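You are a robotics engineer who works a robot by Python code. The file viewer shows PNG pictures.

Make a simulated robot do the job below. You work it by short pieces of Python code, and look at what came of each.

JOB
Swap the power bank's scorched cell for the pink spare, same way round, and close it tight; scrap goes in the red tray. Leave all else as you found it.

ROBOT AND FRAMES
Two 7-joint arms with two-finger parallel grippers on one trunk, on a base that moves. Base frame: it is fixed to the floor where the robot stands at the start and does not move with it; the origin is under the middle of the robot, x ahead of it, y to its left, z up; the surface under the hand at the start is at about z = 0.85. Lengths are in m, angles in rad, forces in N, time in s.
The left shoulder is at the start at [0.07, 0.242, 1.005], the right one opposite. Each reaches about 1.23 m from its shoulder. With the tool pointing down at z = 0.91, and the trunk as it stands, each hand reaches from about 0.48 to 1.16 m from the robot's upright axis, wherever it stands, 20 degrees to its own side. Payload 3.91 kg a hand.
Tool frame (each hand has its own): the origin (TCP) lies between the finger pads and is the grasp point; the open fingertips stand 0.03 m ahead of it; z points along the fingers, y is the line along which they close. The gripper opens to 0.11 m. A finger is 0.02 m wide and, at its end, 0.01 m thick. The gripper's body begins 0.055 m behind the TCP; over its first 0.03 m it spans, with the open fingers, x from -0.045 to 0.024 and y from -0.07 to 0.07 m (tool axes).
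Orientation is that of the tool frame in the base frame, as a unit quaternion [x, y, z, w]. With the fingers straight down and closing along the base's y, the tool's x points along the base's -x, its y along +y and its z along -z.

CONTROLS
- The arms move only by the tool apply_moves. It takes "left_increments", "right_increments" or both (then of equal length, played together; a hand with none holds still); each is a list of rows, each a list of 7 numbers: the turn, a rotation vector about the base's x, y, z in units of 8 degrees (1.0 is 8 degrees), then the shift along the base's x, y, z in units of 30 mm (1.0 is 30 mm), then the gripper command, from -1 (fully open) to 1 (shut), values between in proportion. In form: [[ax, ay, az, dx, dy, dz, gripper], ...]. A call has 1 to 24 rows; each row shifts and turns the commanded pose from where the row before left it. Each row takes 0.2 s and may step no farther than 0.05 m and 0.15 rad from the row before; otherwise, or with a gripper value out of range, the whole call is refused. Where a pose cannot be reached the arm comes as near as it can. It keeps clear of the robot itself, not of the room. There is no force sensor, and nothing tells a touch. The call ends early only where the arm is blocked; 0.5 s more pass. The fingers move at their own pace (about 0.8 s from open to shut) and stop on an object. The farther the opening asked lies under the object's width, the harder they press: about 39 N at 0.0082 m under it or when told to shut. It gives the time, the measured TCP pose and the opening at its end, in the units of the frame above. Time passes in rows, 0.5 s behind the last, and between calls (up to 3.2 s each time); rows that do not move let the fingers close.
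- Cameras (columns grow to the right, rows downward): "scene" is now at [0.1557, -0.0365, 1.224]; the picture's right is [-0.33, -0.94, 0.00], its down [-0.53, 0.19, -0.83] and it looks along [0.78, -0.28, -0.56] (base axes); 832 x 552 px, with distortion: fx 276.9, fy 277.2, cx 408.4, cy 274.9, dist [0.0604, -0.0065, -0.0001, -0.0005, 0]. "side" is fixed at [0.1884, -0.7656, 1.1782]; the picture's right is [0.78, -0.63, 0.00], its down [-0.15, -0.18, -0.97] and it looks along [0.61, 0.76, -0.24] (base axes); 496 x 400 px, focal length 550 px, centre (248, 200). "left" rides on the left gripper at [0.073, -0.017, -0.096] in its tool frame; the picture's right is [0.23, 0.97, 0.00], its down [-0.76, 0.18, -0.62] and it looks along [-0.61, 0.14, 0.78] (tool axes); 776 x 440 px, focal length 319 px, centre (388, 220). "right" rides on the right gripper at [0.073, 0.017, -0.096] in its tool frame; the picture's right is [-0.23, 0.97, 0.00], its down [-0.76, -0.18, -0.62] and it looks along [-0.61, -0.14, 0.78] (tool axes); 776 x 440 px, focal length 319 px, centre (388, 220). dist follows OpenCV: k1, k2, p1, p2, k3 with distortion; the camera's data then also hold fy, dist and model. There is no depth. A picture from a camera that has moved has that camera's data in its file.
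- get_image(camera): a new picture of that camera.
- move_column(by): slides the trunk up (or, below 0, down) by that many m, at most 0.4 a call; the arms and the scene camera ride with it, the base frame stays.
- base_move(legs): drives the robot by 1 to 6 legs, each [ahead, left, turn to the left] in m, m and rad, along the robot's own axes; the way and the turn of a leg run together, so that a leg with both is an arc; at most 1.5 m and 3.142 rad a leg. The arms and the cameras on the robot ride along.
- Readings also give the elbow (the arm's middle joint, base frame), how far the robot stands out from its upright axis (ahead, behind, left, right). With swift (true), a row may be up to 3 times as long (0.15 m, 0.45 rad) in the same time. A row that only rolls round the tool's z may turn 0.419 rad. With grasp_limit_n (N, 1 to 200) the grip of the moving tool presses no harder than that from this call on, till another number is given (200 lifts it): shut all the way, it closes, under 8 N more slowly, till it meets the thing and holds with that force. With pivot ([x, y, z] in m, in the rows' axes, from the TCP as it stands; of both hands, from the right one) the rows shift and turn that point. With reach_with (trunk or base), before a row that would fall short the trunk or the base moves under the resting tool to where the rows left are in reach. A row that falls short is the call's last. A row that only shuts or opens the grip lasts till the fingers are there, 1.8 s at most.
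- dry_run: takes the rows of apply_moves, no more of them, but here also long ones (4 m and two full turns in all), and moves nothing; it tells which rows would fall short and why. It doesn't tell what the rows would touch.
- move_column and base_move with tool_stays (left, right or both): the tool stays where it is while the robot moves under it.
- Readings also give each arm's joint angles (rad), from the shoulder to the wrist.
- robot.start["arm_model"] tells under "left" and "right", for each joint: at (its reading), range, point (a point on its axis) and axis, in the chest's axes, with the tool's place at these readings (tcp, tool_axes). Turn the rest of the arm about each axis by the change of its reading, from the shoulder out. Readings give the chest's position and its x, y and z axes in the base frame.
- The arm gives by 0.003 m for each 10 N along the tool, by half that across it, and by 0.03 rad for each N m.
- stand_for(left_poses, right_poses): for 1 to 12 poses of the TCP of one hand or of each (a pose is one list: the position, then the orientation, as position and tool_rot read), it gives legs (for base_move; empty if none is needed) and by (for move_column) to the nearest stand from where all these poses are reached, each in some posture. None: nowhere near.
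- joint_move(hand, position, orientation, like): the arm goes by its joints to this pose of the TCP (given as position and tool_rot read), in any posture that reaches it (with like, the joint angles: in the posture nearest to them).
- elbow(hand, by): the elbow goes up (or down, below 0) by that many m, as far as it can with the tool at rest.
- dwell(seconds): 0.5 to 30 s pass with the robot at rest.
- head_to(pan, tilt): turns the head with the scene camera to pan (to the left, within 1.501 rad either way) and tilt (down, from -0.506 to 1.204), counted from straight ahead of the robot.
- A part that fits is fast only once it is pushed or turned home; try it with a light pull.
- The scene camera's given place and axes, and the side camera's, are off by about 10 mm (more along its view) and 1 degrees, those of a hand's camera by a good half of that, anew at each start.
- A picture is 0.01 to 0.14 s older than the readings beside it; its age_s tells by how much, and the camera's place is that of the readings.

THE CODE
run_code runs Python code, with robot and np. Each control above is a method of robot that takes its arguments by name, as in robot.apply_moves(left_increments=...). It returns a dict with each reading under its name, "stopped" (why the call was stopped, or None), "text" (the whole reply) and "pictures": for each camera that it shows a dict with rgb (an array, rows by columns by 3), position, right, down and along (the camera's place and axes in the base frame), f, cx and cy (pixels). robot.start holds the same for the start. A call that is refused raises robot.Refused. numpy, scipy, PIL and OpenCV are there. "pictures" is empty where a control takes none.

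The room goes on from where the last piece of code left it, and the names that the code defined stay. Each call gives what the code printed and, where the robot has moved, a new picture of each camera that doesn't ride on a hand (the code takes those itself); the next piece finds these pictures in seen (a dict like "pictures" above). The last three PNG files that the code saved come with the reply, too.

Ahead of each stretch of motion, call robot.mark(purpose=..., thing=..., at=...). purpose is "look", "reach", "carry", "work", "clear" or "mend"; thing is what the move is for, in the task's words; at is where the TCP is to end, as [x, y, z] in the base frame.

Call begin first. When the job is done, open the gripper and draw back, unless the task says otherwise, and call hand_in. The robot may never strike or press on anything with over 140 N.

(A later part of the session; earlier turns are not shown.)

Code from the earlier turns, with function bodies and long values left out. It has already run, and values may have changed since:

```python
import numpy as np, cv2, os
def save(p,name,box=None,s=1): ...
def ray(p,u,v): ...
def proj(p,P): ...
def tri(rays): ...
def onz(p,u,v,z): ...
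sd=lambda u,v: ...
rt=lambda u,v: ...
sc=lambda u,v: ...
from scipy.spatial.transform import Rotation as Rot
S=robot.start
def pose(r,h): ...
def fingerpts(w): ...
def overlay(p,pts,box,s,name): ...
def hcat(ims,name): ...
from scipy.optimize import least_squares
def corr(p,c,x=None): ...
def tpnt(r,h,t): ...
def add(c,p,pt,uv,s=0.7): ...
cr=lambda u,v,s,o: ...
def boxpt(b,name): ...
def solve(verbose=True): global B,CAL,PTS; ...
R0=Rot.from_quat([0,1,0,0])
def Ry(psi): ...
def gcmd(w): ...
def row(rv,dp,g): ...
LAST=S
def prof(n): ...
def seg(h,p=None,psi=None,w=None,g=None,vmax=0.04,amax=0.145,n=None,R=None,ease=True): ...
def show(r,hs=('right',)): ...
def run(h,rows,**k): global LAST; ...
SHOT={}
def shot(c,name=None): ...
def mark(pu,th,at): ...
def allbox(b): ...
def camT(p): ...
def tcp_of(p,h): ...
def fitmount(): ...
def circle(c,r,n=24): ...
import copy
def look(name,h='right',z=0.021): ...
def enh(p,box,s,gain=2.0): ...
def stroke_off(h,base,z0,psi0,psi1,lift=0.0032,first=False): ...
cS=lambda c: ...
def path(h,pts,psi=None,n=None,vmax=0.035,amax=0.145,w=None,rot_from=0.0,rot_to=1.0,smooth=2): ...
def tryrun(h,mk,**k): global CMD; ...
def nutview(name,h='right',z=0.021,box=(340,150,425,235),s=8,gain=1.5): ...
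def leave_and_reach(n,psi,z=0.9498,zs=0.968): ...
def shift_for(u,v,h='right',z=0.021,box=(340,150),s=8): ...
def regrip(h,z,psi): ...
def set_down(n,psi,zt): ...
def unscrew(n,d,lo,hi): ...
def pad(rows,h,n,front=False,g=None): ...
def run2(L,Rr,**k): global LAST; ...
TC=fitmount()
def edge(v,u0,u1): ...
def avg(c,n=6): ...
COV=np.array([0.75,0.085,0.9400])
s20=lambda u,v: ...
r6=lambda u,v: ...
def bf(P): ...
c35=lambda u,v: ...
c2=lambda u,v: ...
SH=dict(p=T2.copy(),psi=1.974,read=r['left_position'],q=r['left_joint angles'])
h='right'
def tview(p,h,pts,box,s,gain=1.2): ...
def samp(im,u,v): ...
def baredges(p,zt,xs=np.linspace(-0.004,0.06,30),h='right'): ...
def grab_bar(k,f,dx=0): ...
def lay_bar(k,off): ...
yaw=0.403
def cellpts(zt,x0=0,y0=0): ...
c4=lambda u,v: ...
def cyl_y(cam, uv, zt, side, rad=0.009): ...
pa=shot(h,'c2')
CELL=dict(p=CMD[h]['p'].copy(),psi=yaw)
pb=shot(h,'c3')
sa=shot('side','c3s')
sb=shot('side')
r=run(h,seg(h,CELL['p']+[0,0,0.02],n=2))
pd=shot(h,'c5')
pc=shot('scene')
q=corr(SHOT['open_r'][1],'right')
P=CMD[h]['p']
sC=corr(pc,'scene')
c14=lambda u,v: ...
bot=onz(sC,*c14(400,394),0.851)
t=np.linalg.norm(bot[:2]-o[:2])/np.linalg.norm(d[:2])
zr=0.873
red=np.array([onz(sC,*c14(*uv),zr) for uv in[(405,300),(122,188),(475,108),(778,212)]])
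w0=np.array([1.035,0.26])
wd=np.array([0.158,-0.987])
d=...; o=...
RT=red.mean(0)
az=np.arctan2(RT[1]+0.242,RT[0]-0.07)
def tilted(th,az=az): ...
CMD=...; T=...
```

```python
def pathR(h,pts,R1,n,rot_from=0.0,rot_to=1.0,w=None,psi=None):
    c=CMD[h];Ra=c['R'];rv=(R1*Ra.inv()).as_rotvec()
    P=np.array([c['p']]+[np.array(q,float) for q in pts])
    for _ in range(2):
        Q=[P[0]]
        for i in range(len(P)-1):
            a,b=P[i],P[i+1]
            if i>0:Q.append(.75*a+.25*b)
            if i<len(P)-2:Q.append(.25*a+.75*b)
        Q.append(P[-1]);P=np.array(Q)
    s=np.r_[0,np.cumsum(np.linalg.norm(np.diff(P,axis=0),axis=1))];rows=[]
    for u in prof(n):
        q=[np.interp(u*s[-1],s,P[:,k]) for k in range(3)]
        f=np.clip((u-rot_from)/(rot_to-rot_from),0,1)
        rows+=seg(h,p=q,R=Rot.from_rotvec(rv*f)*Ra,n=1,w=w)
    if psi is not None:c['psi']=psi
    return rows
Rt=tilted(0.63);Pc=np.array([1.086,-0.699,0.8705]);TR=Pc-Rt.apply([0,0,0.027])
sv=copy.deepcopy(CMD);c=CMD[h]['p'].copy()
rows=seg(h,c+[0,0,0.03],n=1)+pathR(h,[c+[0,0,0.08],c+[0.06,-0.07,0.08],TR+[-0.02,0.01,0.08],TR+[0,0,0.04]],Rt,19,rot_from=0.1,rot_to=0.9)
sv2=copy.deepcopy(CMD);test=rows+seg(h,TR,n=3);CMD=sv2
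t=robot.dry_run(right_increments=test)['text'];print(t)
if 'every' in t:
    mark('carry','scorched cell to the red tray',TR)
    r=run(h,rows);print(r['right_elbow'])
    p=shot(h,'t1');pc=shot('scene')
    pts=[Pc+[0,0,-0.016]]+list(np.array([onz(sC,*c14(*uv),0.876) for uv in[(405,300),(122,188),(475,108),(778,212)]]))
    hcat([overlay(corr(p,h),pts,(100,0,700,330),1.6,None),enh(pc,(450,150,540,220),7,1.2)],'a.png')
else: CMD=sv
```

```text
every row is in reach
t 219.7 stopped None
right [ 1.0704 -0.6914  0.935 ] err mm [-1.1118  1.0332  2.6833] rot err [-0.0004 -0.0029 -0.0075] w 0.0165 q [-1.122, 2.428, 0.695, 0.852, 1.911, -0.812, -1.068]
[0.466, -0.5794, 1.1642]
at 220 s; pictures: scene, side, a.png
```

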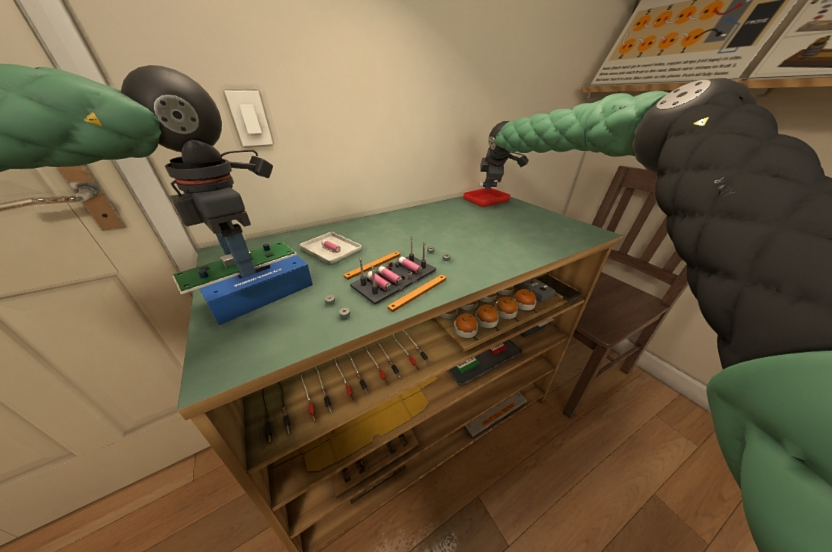

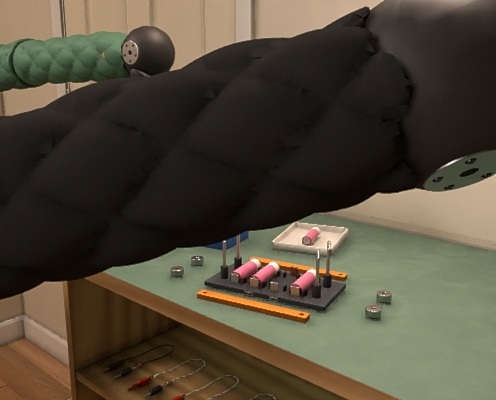

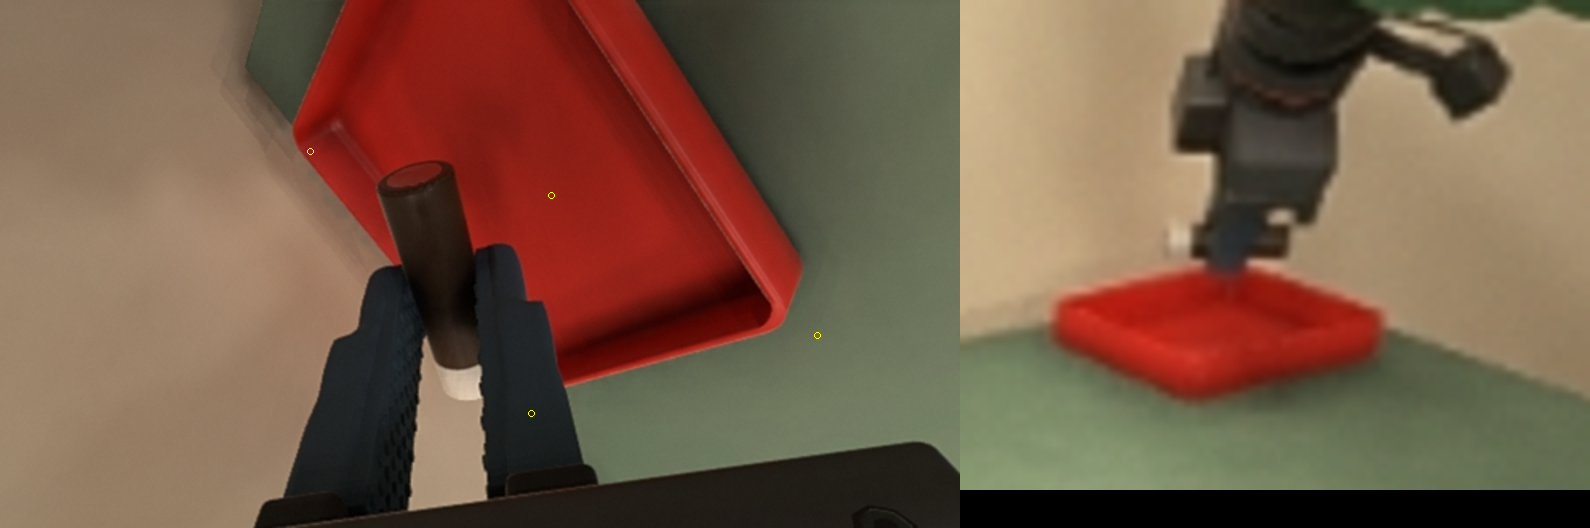

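```python
qh=corr(p,h);c16=lambda u,v:cr(u,v,1.6,(100,0))
for zr in(0.872,0.876):
    A=[onz(qh,*c16(*uv),zr) for uv in[(779,328),(294,135),(565,385),(575,0),(345,0)]];print(np.array(A))
print('bottom',onz(qh,*c16(803,266),0.851), 'table corner',onz(qh,*c16(245,66),0.851))
print(tri([ray(qh,*c16(779,328)),ray(sC,*c14(405,300))]),tri([ray(qh,*c16(294,135)),ray(sC,*c14(475,108))]))
```

```text
[[ 1.0306 -0.6474  0.872 ]
 [ 1.1647 -0.7657  0.872 ]
 [ 1.1087 -0.6346  0.872 ]
 [ 1.043  -0.7393  0.872 ]
 [ 1.1033 -0.7782  0.872 ]]
[[ 1.029  -0.65    0.876 ]
 [ 1.1587 -0.7644  0.876 ]
 [ 1.1045 -0.6376  0.876 ]
 [ 1.0409 -0.7389  0.876 ]
 [ 1.0993 -0.7766  0.876 ]]
bottom [ 1.0276 -0.6526  0.851 ] table corner [ 1.1972 -0.8054  0.851 ]
(array([ 1.0285, -0.6501,  0.8743]), [0.0013, 0.0013]) (array([ 1.1681, -0.7659,  0.8708]), [0.0009, 0.0009])
at 220 s; pictures: none, as the robot has not moved
```

```python
Pc=np.array([1.092,-0.703,0.868]);TR=Pc-Rt.apply([0,0,0.027])
sv=copy.deepcopy(CMD)
rows=seg(h,TR+[0,0,0.008],n=3)+seg(h,TR,n=2)
t=robot.dry_run(right_increments=rows)['text'];print(t)
if 'every' in t:
    mark('carry','scorched cell into the red tray',TR)
    r=run(h,rows);pa=shot(h)
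    mark('clear','let go of the scorched cell',TR+[0,0,0.05])
    r=run(h,seg(h,w=0.026,n=1)+seg(h,n=1));pb=shot(h)
    hcat([enh(k,(200,0,600,310),1.8,1.3) for k in(pa,pb)],'a.png')
else: CMD=sv
```

```text
every row is in reach
t 221.3 stopped None
right [ 1.0777 -0.6972  0.8919] err mm [ 0.1882 -0.7668  2.0833] rot err [ 0.0012 -0.0019 -0.0071] w 0.0165 q [-1.122, 2.515, 0.433, 0.819, 2.204, -0.679, -1.15]
t 222.8 stopped None
right [ 1.0776 -0.6961  0.8914] err mm [0.0882 0.3332 1.5833] rot err [ 0.0051 -0.0009 -0.0043] w 0.0258 q [-1.119, 2.513, 0.431, 0.826, 2.203, -0.679, -1.147]
at 223 s; pictures: scene, side, a.png
```

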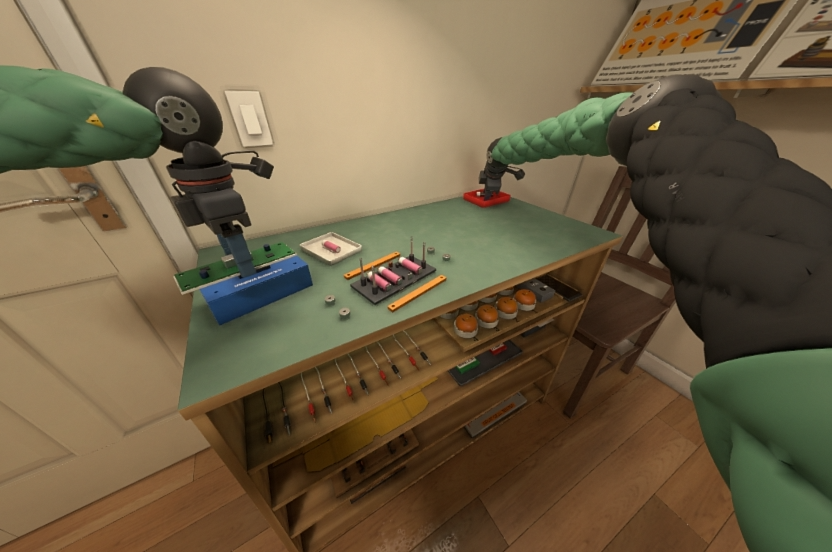

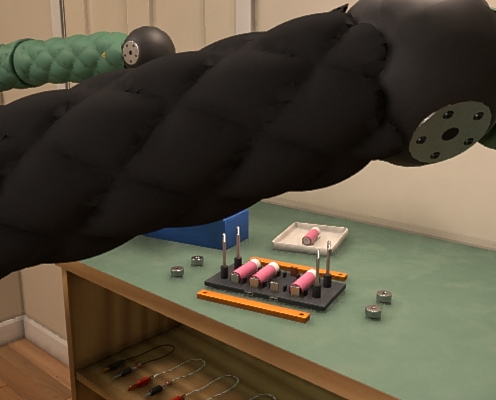

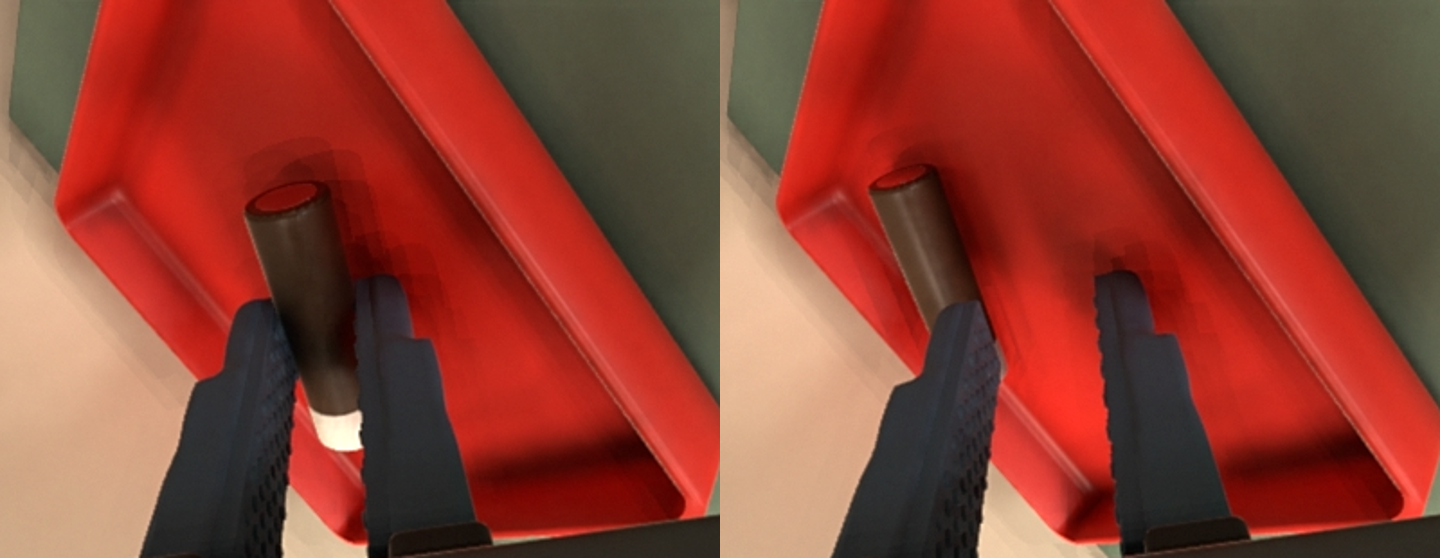

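```python
q1=corr(SHOT['l1'][1],'left')
print(onz(q1,192/2,150/2,0.8621),onz(q1,10/2,133/2,0.8621))
Pn=PTS['cell_near'];a=0.505
T=Pn+0.0335*np.array([np.cos(a),np.sin(a),0])+[0.0015,-0.0007,0];T[2]=0.912
sv=copy.deepcopy(CMD);c=CMD[h]['p'].copy()
rows=seg(h,c+[-0.008,0.004,0.025],n=2)+pathR(h,[c+[-0.03,0.015,0.08],[T[0],T[1]-0.05,0.975],[T[0],T[1],0.96],T],Ry(a),20,rot_from=0.1,rot_to=0.85,w=0.03,psi=a)
t=robot.dry_run(right_increments=rows)['text'];print(t)
if 'every' in t:
    mark('reach','pink spare cell',[*T[:2],0.888])
    r=run(h,rows)
    p=shot(h,'p1');zt=r['right_position'][2]-0.862
    tview(p,h,cellpts(zt),(240,40,520,290),4,1.0).save('a.png')
else: CMD=sv
```

```text
[ 0.8696 -0.0944  0.8621] [ 0.9199 -0.065   0.8621]
right hand would fall short: row 17, 18, 19, 20, 21 (row 17: joint 1, 2 at its end (1 is at the shoulder); short by 0.027 m and 0.035 rad; another posture of the arm reaches the last pose; with reach_with the robot looks for a place from which the rows are in reach)
at 223 s; pictures: scene, side
```

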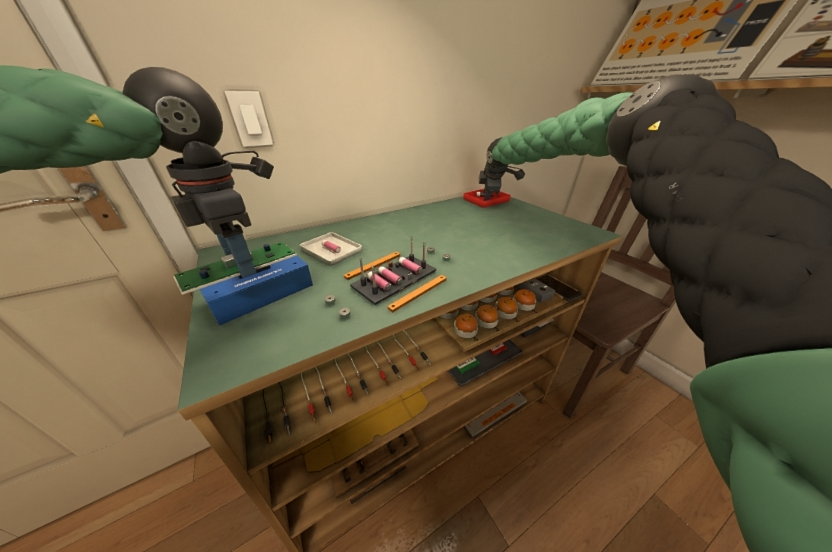

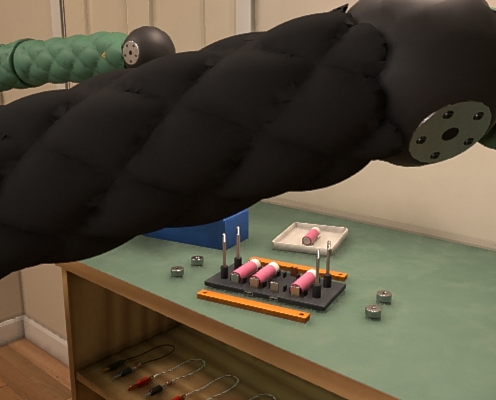

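```python
AM=S['arm_model']
def fk(h,q,r=None):
    m=AM[h];r=LAST if r is None else r
    R=Rot.identity();t=np.zeros(3);el=None
    for i in range(7):
        a=np.array(m['axis'][i]);a/=np.linalg.norm(a);pt=np.array(m['point'][i])
        if i==3: el=R.apply(pt)+t
        Ri=Rot.from_rotvec(a*(q[i]-m['at'][i]));t=t+R.apply(pt-Ri.apply(pt));R=R*Ri
    Cp=np.array(r['chest position']);Cr=Rot.from_matrix(np.array(r['chest axes']).T)
    return Cp+Cr.apply(R.apply(m['tcp'])+t),Cr*R*Rot.from_matrix(np.array(m['tool_axes']).T),Cp+Cr.apply(el)
print(fk(h,LAST['right_joint angles'])[0],LAST['right_position'])
def ik(h,P,R,q0,mar=0.03,wq=1e-3):
    rg=np.array(AM[h]['range']);lo,hi=rg[:,0]+mar,rg[:,1]-mar
    def res(q):
        p_,R_,_=fk(h,q);return np.r_[p_-P,0.2*(R_*R.inv()).as_rotvec(),wq*(q-q0)]
    s=least_squares(res,np.clip(q0,lo+1e-4,hi-1e-4),bounds=(lo,hi));return s.x,np.linalg.norm(s.fun[:6])
q0=np.array(CELL['q']);dirc=np.array([np.cos(a),np.sin(a),0])
for th in(0,0.1,0.2,0.3):
    Rg=Rot.from_rotvec(th*dirc)*Ry(a)
    for z in(0.0,0.025):
        P=np.array([T[0],T[1],0.862+z])-Rg.apply([0,0,0.027]);q,e=ik(h,P,Rg,q0);print(th,z,Rg.apply([0,0,1]),q,round(e,4))
q1_=q0.copy();q1_[0]+=np.pi;q1_[1]=np.pi-q1_[1];q1_[2]-=np.pi
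q,e=ik(h,T,Ry(a),q1_);print(q,e,fk(h,q)[2])
```

```text
[ 1.0681 -0.6924  0.9023] [1.0776, -0.6961, 0.8914]
0 0.0 [ 0.  0. -1.] [-1.1219  2.5356  1.0782  1.6438  1.9059 -1.0697  0.407 ] 0.0819
0 0.025 [ 0.  0. -1.] [-1.1219  2.5356  1.1175  1.6276  1.9101 -1.12    0.404 ] 0.0784
0.1 0.0 [-0.0483  0.0874 -0.995 ] [-1.1219  2.5356  1.0639  1.6164  2.0112 -1.0466  0.3505] 0.0775
0.1 0.025 [-0.0483  0.0874 -0.995 ] [-1.1219  2.5356  1.1032  1.5994  2.0134 -1.0975  0.3514] 0.0739
0.2 0.0 [-0.0961  0.1739 -0.9801] [-1.1219  2.5356  1.0469  1.59    2.1212 -1.0265  0.2888] 0.0739
0.2 0.025 [-0.0961  0.1739 -0.9801] [-1.1219  2.5356  1.0861  1.5722  2.1211 -1.0776  0.2939] 0.0701
0.3 0.0 [-0.143   0.2586 -0.9553] [-1.1219  2.5356  1.0272  1.5649  2.2356 -1.0099  0.2224] 0.0712
0.3 0.025 [-0.143   0.2586 -0.9553] [-1.1219  2.5356  1.0662  1.5464  2.233  -1.061   0.2318] 0.0672
[ 2.0756  0.3426 -2.2225  1.3776  2.1527 -1.2573  0.2769] 5.765795503590235e-06 [ 0.5373 -0.395   1.2365]
at 223 s; pictures: none, as the robot has not moved
```

```python
a=0.51;dirc=np.array([np.cos(a),np.sin(a),0])
PC=Pn+0.0335*dirc+[0.0015,-0.0007,0];PC[2]=0.862
def lean(psi,th,ro=0): return Rot.from_rotvec([0,0,psi])*Rot.from_rotvec([ro,0,0])*Rot.from_rotvec([0,-th,0])*R0
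for th in(0.25,0.3,0.35,0.4,0.45,0.5):
  for ro in(0,0.1):
    Rg=lean(a,th,ro);sv=copy.deepcopy(CMD);c=CMD[h]['p'].copy()
    Tg=PC-Rg.apply([0,0,0.027])
    rows=seg(h,c+[-0.008,0.004,0.025],n=2)+pathR(h,[c+[-0.03,0.015,0.08],Tg+[0,-0.06,0.08],Tg+[0,0,0.06],Tg+[0,0,0.025]],Rg,19,rot_from=0.1,rot_to=0.85,w=0.03,psi=a)+seg(h,Tg,n=2)
    print(th,ro,Rg.apply([0,0,1]),robot.dry_run(right_increments=rows)['text'][:150]);CMD=sv
```

```text
0.25 0 [ 0.2159  0.1208 -0.9689] right hand would fall short: row 19, 20, 22 (row 19: joint 1, 2 at its end (1 is at the shoulder); short by 0.021 m and 0.0 rad; another posture of th
0.25 0.1 [ 0.1687  0.2052 -0.9641] right hand would fall short: row 19, 20, 22 (row 19: joint 1, 2 at its end (1 is at the shoulder); short by 0.011 m and 0.0 rad; another posture of th
0.3 0 [ 0.2579  0.1443 -0.9553] right hand would fall short: row 19, 20, 22 (row 19: joint 1, 2 at its end (1 is at the shoulder); short by 0.007 m and 0.0 rad; another posture of th
0.3 0.1 [ 0.2114  0.2275 -0.9506] right hand would fall short: row 20, 22 (row 20: joint 1, 2 at its end (1 is at the shoulder); short by 0.032 m and 0.0 rad; another posture of the ar
0.35 0 [ 0.2993  0.1674 -0.9394] right hand would fall short: row 20, 22 (row 20: joint 1, 2 at its end (1 is at the shoulder); short by 0.025 m and 0.0 rad; another posture of the ar
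0.35 0.1 [ 0.2535  0.2492 -0.9347] right hand would fall short: row 20, 22 (row 20: joint 1, 2 at its end (1 is at the shoulder); short by 0.016 m and 0.0 rad; another posture of the ar
0.4 0 [ 0.3399  0.1901 -0.9211] right hand would fall short: row 20, 22 (row 20: joint 1, 2 at its end (1 is at the shoulder); short by 0.013 m and 0.0 rad; another posture of the ar
0.4 0.1 [ 0.295   0.2704 -0.9165] right hand would fall short: row 21, 23 (row 21: joint 1, 2 at its end (1 is at the shoulder); short by 0.02 m and 0.0 rad; another posture of the arm
0.45 0 [ 0.3796  0.2123 -0.9004] right hand would fall short: row 21, 23 (row 21: joint 1, 2 at its end (1 is at the shoulder); short by 0.01 m and 0.0 rad; another posture of the arm
0.45 0.1 [ 0.3357  0.2908 -0.8959] right hand would fall short: row 23 (row 23: joint 1, 2 at its end (1 is at the shoulder); short by 0.007 m and 0.0 rad; another posture of the arm re
0.5 0 [ 0.4184  0.234  -0.8776] every row is in reach
0.5 0.1 [ 0.3756  0.3105 -0.8732] every row is in reach
at 223 s; pictures: scene, side
```

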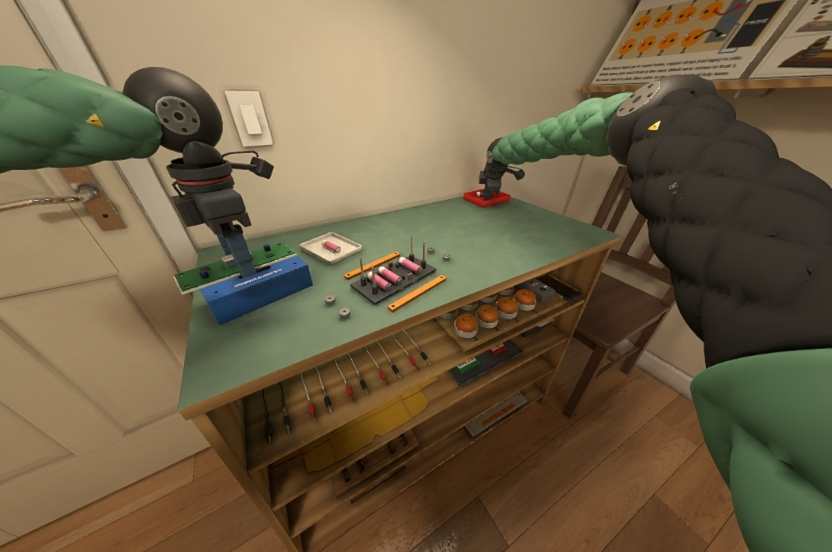

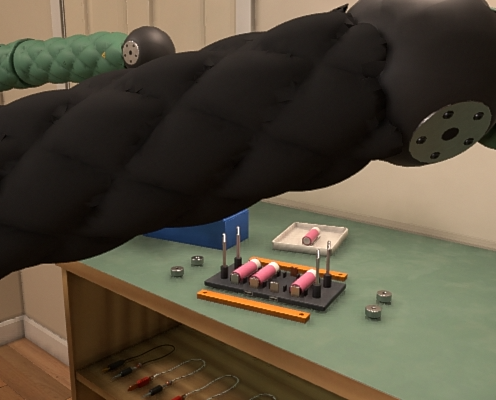

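```python
phi=0.2;Rz=Rot.from_rotvec([0,0,-phi])
Tg=Rz.apply(PC+[0,0,0.026]);print(Tg)
sv=copy.deepcopy(CMD);c=CMD[h]['p'].copy()
rows=seg(h,c+[-0.008,0.004,0.025],n=2)+pathR(h,[c+[-0.03,0.015,0.08],[Tg[0],Tg[1],0.985]],Ry(a-phi),15,rot_from=0.1,rot_to=0.95,w=0.03,psi=a-phi)
test=rows+seg(h,Tg+[0.015,0.015,0],n=3)
print(robot.dry_run(right_increments=test)['text']);CMD=sv
for P_,nm in((SH['p'],'sheet'),(COV,'cover')):
    print(nm,ik('left',Rz.apply(P_),Ry(1.974-phi),np.array(SH['q'])))
print(ik('right',Tg,Ry(a-phi),q0))
print(LAST['text'])
```

```text
[ 0.8671 -0.2552  0.888 ]
every row is in reach
sheet (array([ 1.808 , -0.0849, -1.6447,  1.4677, -1.3276,  1.504 ,  0.1679]), np.float64(1.6329801409497516e-06))
cover (array([ 1.8241,  0.3648, -1.6618,  1.6586, -1.3375,  1.5511, -0.087 ]), np.float64(2.115549805252824e-06))
(array([-1.0103,  2.5343,  0.8312,  1.5395,  2.0638, -1.2295,  0.3645]), np.float64(3.9607790019752295e-06))
t: 222.8
left_position: [0.658, 0.0806, 1.0013]
left_tool_rot: [0.834, -0.552, -0.003, -0.003]
left_width: 0.0573
left_joint angles: [1.934, 0.682, -1.62, 1.995, -1.248, 1.621, 0.147]
left_elbow: [0.4852, 0.5551, 1.158]
right_position: [1.0776, -0.6961, 0.8914]
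right_tool_rot: [-0.513, 0.801, -0.259, 0.169]
right_width: 0.0258
right_joint angles: [-1.119, 2.513, 0.431, 0.826, 2.203, -0.679, -1.147]
right_elbow: [0.4857, -0.549, 1.1701]
right joints allow a turn about the tool's z of: [4.189, -1.745]
trunk travel left (down, up): [-0.45, 0.49]
robot x, y, heading: [-0.003, -0.0007, 0.002]
stands out: [1.114, 0.27, 0.632, 0.754]
chest position: [0.01, -0.0007, 1.0053]
chest axes: [[0.9999, 0.0, -0.0107], [0.0, 1.0, 0.0018], [0.0107, -0.0018, 0.9999]]
head pan, tilt: [-0.342, 0.59]
at 223 s; pictures: scene, side
```

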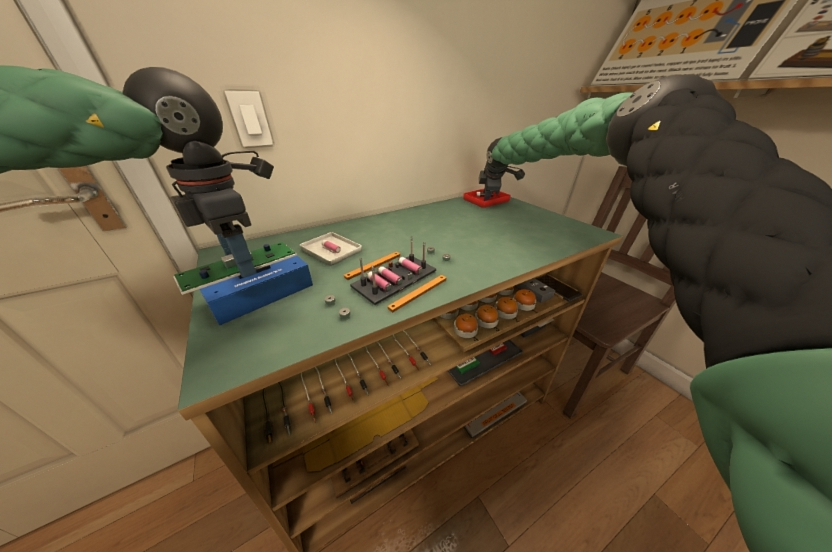

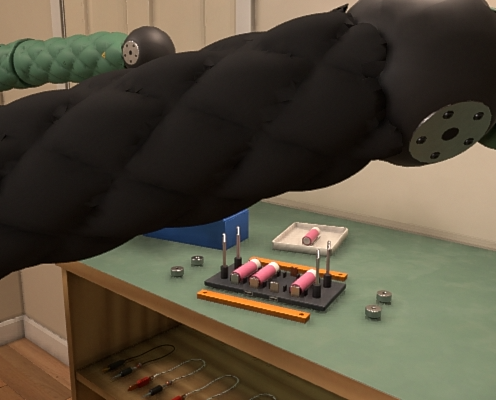

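```python
mark('reach','pink spare cell',[*PC[:2],0.888])
rows=seg(h,c+[-0.008,0.004,0.025],n=2)+pathR(h,[c+[-0.03,0.015,0.08],[Tg[0],Tg[1],0.985]],Ry(a-phi),15,rot_from=0.1,rot_to=0.95,w=0.03,psi=a-phi)
r=run(h,rows);R_before=r
lb=shot('left','base0');rb=shot('right','base0r')
r=robot.base_move(legs=[[0,0,phi]],tool_stays='left');LAST=r
print(r['text'])
la=shot('left','base1');ra=shot('right','base1r')
hcat([enh(k,(200,0,600,300),1.8,1.2) for k in(lb,la)],'a.png')
overlay(corr(ra,'right'),[Pn,PTS['w_NR'],PTS['w_NL'],PTS['w_FL']],(100,0,700,330),2,'b.png')
```

```text
t 227.2 stopped None
right [ 0.8652 -0.2537  0.9869] err mm [-1.9088  1.4788  1.9   ] rot err [-0.0017 -0.0023 -0.0047] w 0.0298 q [-0.897, 2.531, 0.864, 1.527, 2.124, -1.347, 0.356]
t: 229.4
left_position: [0.6578, 0.0816, 1.0008]
left_tool_rot: [0.836, -0.548, -0.001, 0.002]
left_width: 0.0573
left_joint angles: [1.906, 0.442, -1.585, 1.873, -1.248, 1.6, 0.072]
left_elbow: [0.4495, 0.5388, 1.1714]
right_position: [0.8973, -0.077, 0.9854]
right_tool_rot: [-0.25, 0.968, 0.0, 0.001]
right_width: 0.0298
right_joint angles: [-0.895, 2.532, 0.864, 1.529, 2.124, -1.349, 0.356]
right_elbow: [0.5414, -0.4326, 1.2717]
trunk travel left (down, up): [-0.45, 0.49]
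robot x, y, heading: [-0.0029, 0.0002, 0.198]
stands out: [0.926, 0.27, 0.51, 0.631]
chest position: [0.0117, 0.0012, 1.0046]
chest axes: [[0.9798, 0.1999, -0.0106], [-0.1999, 0.9798, 0.0013], [0.0107, 0.0009, 0.9999]]
head pan, tilt: [-0.342, 0.59]
at 229 s; pictures: scene, side, a.png, b.png
```

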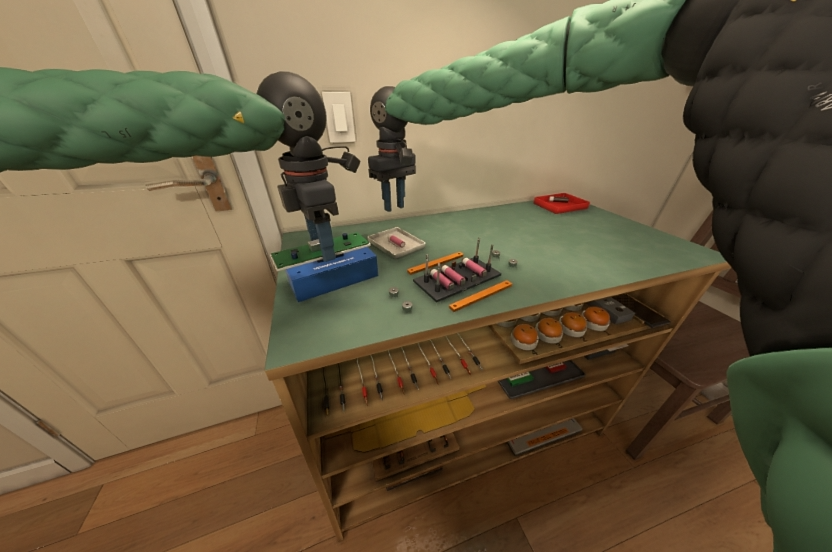

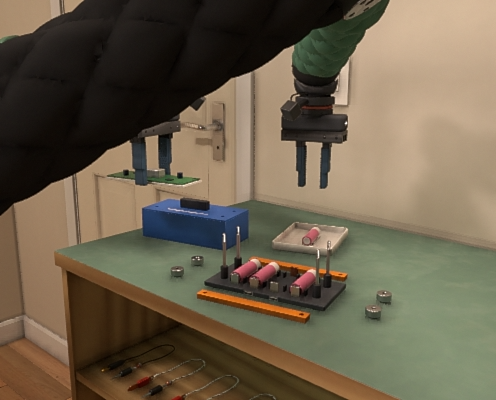

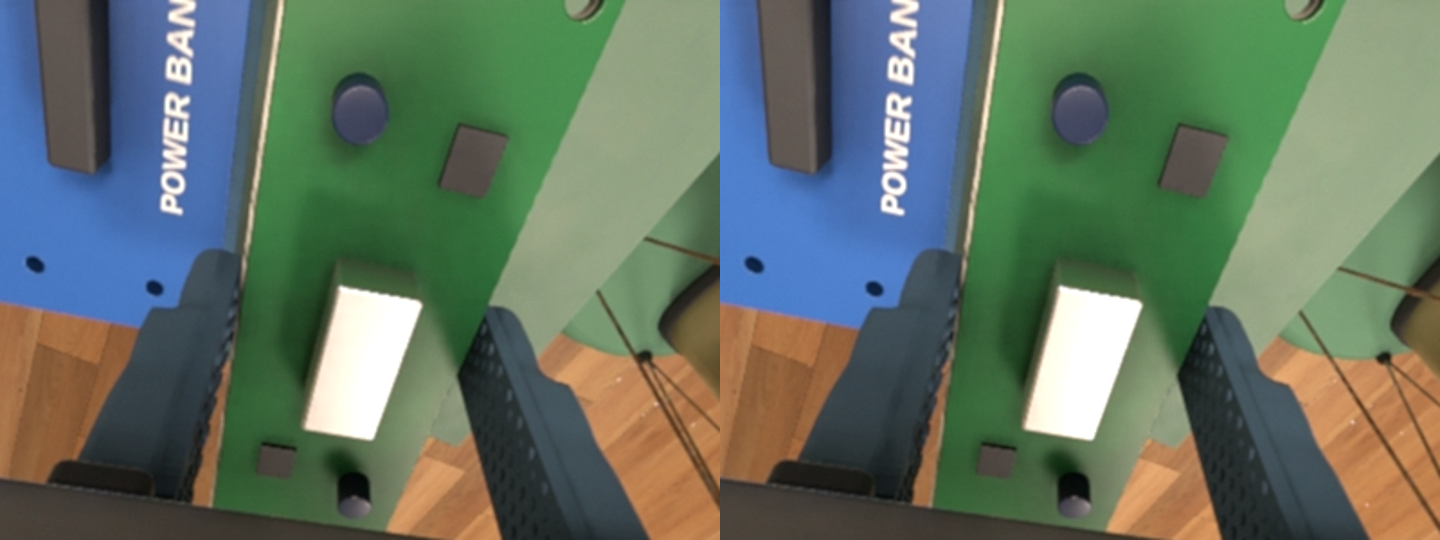

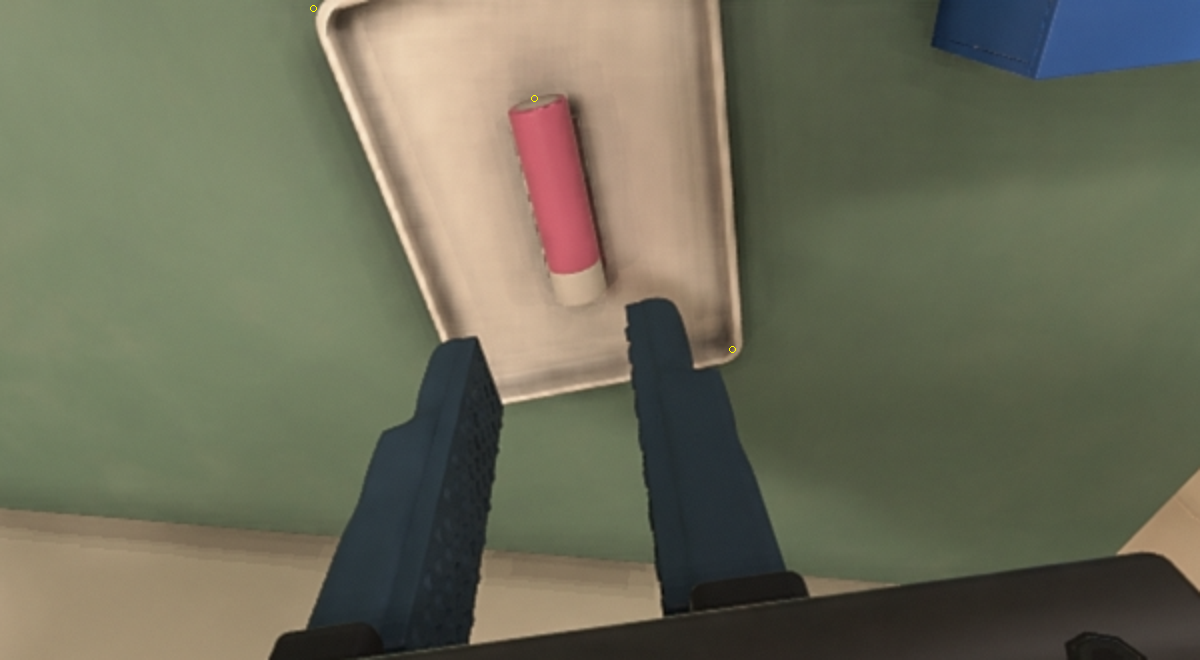

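```python
dphi=0.196;Rp=Rot.from_rotvec([0,0,dphi]);o0=np.array([-0.003,-0.0007,0]);o1=np.array([-0.0029,0.0002,0])
CMD[h]['p']=o1+Rp.apply(CMD[h]['p']-o0);CMD[h]['R']=Rp*CMD[h]['R'];CMD[h]['psi']+=dphi
show(LAST,('left','right'))
def celledges(p,zt,xs,y0=0,half=0.0145):
    im=p['rgb'].astype(float);out=[]
    for sg in(-1,1):
        E=[]
        for x in xs:
            ys=y0+sg*np.linspace(0.003,half,70);uv=np.array([proj(TC[h],[x,y,zt]) for y in ys])
            c=samp(im,uv[:,0],uv[:,1]);o=(c[:,0]-c[:,1])/(c[:,0]+25)
            th=0.5*(o[:8].mean()+min(o[-8:].mean(),0.15));i=np.where(o<th)[0]
            if len(i) and i[0]>0:E.append(cyl_y(TC[h],uv[i[0]]*.5+uv[i[0]-1]*.5,zt,sg))
        E=np.array(E);f=np.polyfit(E[:,0],E[:,1],1);out.append(f);print(f,round(np.std(np.polyval(f,E[:,0])-E[:,1]),5),len(E))
    return np.mean(out,0)
zt=0.9858-0.862
f=celledges(ra,zt,np.linspace(-0.016,0.026,20));print(f)
e0=onz(TC[h],*cr(539,108,2,(100,0)),zt-0.009);e1=onz(TC[h],*cr(577,274,2,(100,0)),zt-0.009);print(e0,e1)
# reference: the old cell in the hand
hcat([enh(SHOT['c5'][1],(320,85,400,135),9,1.6),enh(SHOT['c5'][1],(355,215,420,260),9,1.6)],'b.png')
d=CMD[h]['R'].apply([e0[0]-0.0325,f[1],0]);d[2]=0
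T=CMD[h]['p']+d;T[2]=0.908
assert np.linalg.norm(d)<0.008 and abs(f[0])<0.08
r=run(h,seg(h,T,psi=CMD[h]['psi']-f[0],vmax=0.025))
p=shot(h,'p1');zt=r['right_position'][2]-0.862
f=celledges(p,zt,np.linspace(0.003,0.026,20));print(f)
tview(p,h,cellpts(zt),(300,70,460,250),5,1.0).save('a.png')
```

```text
t 229.4 stopped None
left [0.6578 0.0816 1.0008] err mm [-2.2  1.6  0.8] rot err [-0.0014  0.002   0.0071] w 0.0573 q [1.906, 0.442, -1.585, 1.873, -1.248, 1.6, 0.072]
right [ 0.8973 -0.077   0.9854] err mm [-2.8083  2.9549  0.4   ] rot err [ 0.0005 -0.0019 -0.0005] w 0.0298 q [-0.895, 2.532, 0.864, 1.529, 2.124, -1.349, 0.356]
[ 0.0036 -0.0012] 0.00013 20
[-0.0084  0.    ] 0.00022 20
[-0.0024 -0.0006]
[0.0335 0.0002 0.1148] [-0.0185 -0.0003  0.1148]
t 231.3 stopped None
right [ 0.897  -0.0761  0.9109] err mm [-2.5107  4.8459  2.9   ] rot err [ 0.0005 -0.0019 -0.0029] w 0.0298 q [-0.96, 2.529, 0.827, 1.571, 2.077, -1.246, 0.384]
[ 0.     -0.0025] 0.0 20
[ 0.018  -0.0022] 0.00038 20
[ 0.009  -0.0024]
at 231 s; pictures: scene, side, b.png, a.png
```

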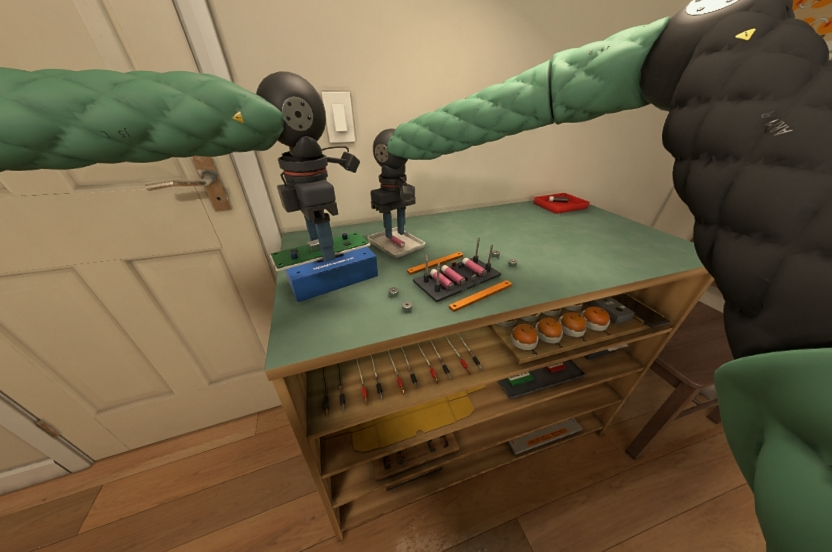

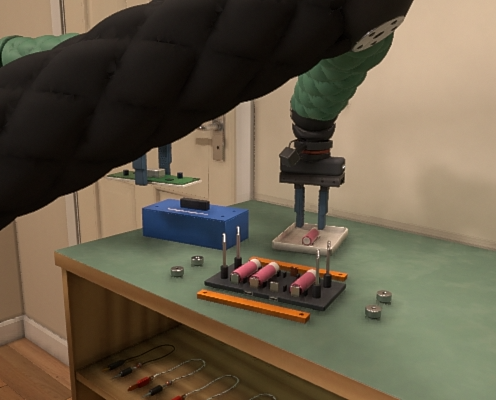

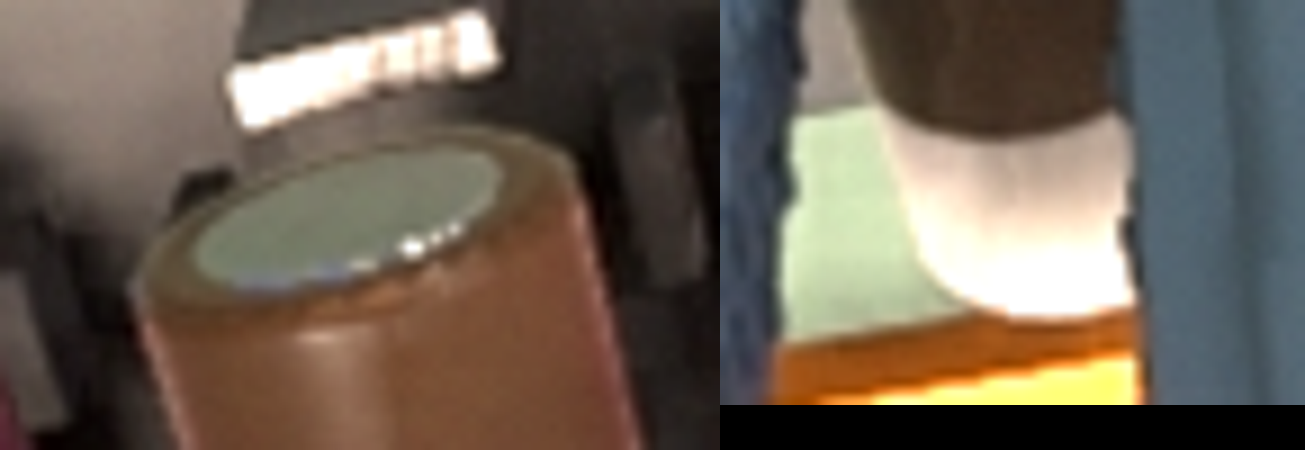

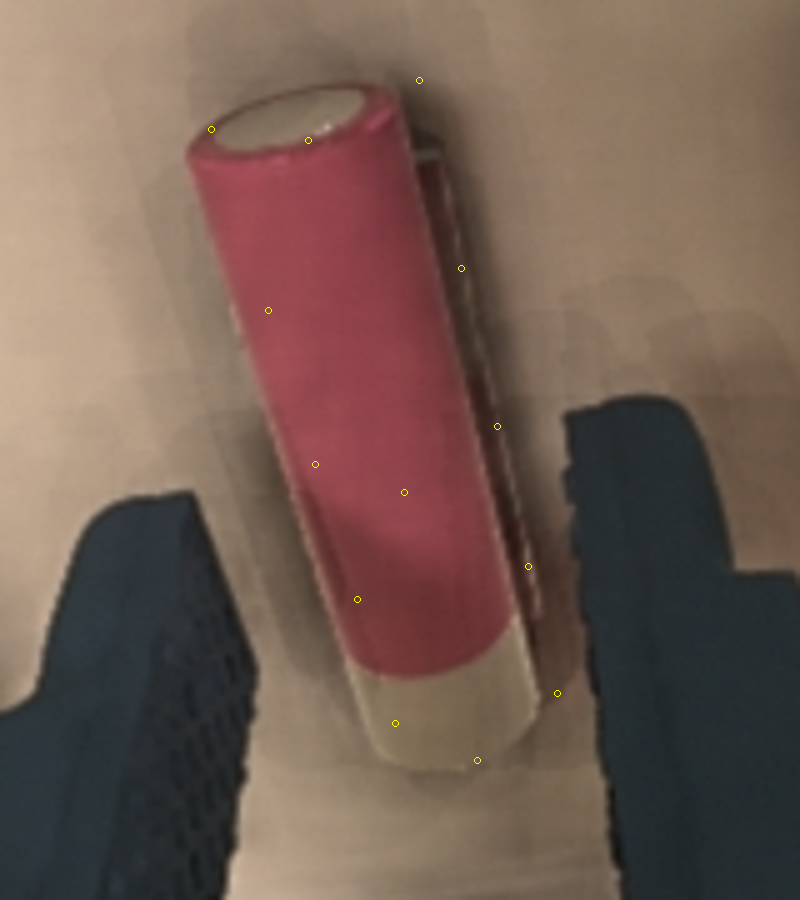

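```python
def feats(disc,band,far,zt):
    return np.array([onz(TC[h],*disc,zt),onz(TC[h],*band,zt-0.009),onz(TC[h],*far,zt-0.009)])
old=(cr(348,217,9,(320,85)),cr(295,135,9,(355,215)),cr(340,317,9,(355,215)))
for z in(0.0265,0.0275,0.0285):F=feats(*old,z);print('old',z,F[:,0],F[:,1],F[0,0]-F[1,0],F[0,0]-F[2,0])
new=(cr(289,119,5,(300,70)),cr(425,676,5,(300,70)),cr(450,768,5,(300,70)))
for z in(0.047,0.048,0.049):F=feats(*new,z);print('new',z,F[:,0],F[:,1],F[0,0]-F[1,0],F[0,0]-F[2,0])
for z in(0.048,0.051,0.054):print('rail',onz(TC[h],*cr(441,155,5,(300,70)),z),onz(TC[h],*cr(231,305,5,(300,70)),z))
s=shot('side');enh(s,(285,195,340,255),12,1.2).save('a.png')
```

```text
old 0.0265 [ 0.0329 -0.0182 -0.0307] [-0.0001 -0.0009 -0.0014] 0.051100351687796426 0.06361322284823029
old 0.0275 [ 0.0326 -0.0191 -0.0317] [-0.0003 -0.0011 -0.0016] 0.0516068470417569 0.0642370285476266
old 0.0285 [ 0.0322 -0.0199 -0.0326] [-0.0005 -0.0013 -0.0018] 0.05211334239571736 0.06486083424702291
new 0.047 [ 0.0324 -0.0193 -0.0313] [-0.0021 -0.0026 -0.0027] 0.05175793279732698 0.0637266275964351
new 0.048 [ 0.0321 -0.02   -0.0321] [-0.0023 -0.0027 -0.0029] 0.052184721390255935 0.06424753583197562
new 0.049 [ 0.0319 -0.0207 -0.0329] [-0.0024 -0.0029 -0.003 ] 0.052611509983184875 0.06476844406751614
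rail [0.0264 0.0095 0.048 ] [ 0.0176 -0.0119  0.048 ]
rail [0.0255 0.0093 0.051 ] [ 0.0165 -0.0126  0.051 ]
rail [0.0245 0.009  0.054 ] [ 0.0153 -0.0133  0.054 ]
at 231 s; pictures: a.png
```

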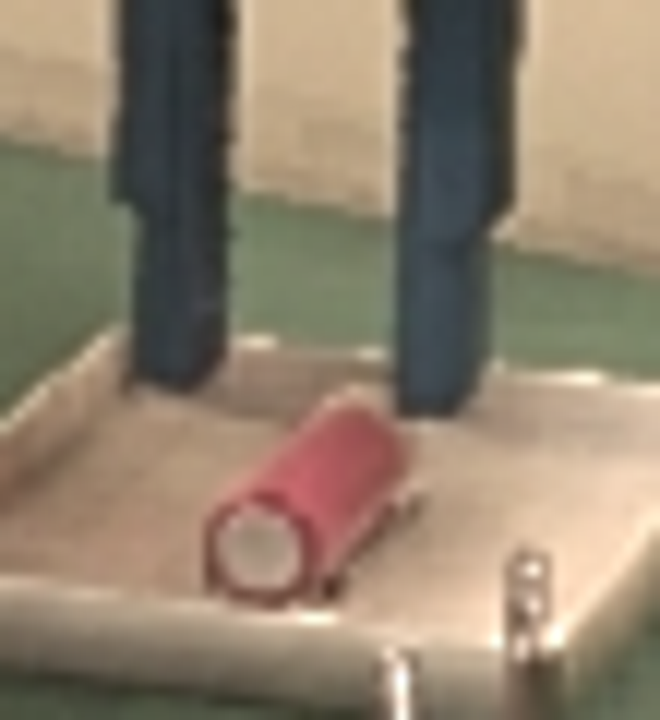

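```python
d=CMD[h]['R'].apply([-0.0005,-0.0022,0.0206])
T=CMD[h]['p']+d
r=run(h,seg(h,T,n=4))
mark('carry','pink spare cell',CELL['p'])
r=run(h,seg(h,g=1.0,n=1))
r=run(h,seg(h,T+[0,0,0.02],n=3))
p=shot(h,'p2')
hcat([enh(k,(310,85,430,265),5,g_) for k,g_ in((SHOT['c5'][1],1.4),(p,1.3))],'a.png')
hcat([enh(p,(320,85,400,135),9,1.4),enh(p,(355,215,420,260),9,1.4)],'b.png')
```

```text
t 232.4 stopped None
right [ 0.8976 -0.0775  0.8893] err mm [-3.4183  5.1243  1.9   ] rot err [ 0.0019  0.0005 -0.0029] w 0.0298 q [-0.979, 2.529, 0.819, 1.576, 2.065, -1.22, 0.387]
t 233.4 stopped None
right [ 0.898  -0.077   0.8894] err mm [-3.0183  5.6243  2.    ] rot err [ 0.0019  0.0005 -0.0029] w 0.0169 q [-0.981, 2.529, 0.819, 1.574, 2.066, -1.222, 0.386]
t 234.5 stopped None
right [ 0.8988 -0.077   0.9074] err mm [-2.2183  5.6243 -0.    ] rot err [ 0.0019  0.0005 -0.0029] w 0.0169 q [-0.962, 2.529, 0.826, 1.567, 2.08, -1.244, 0.379]
at 234 s; pictures: scene, side, a.png, b.png
```

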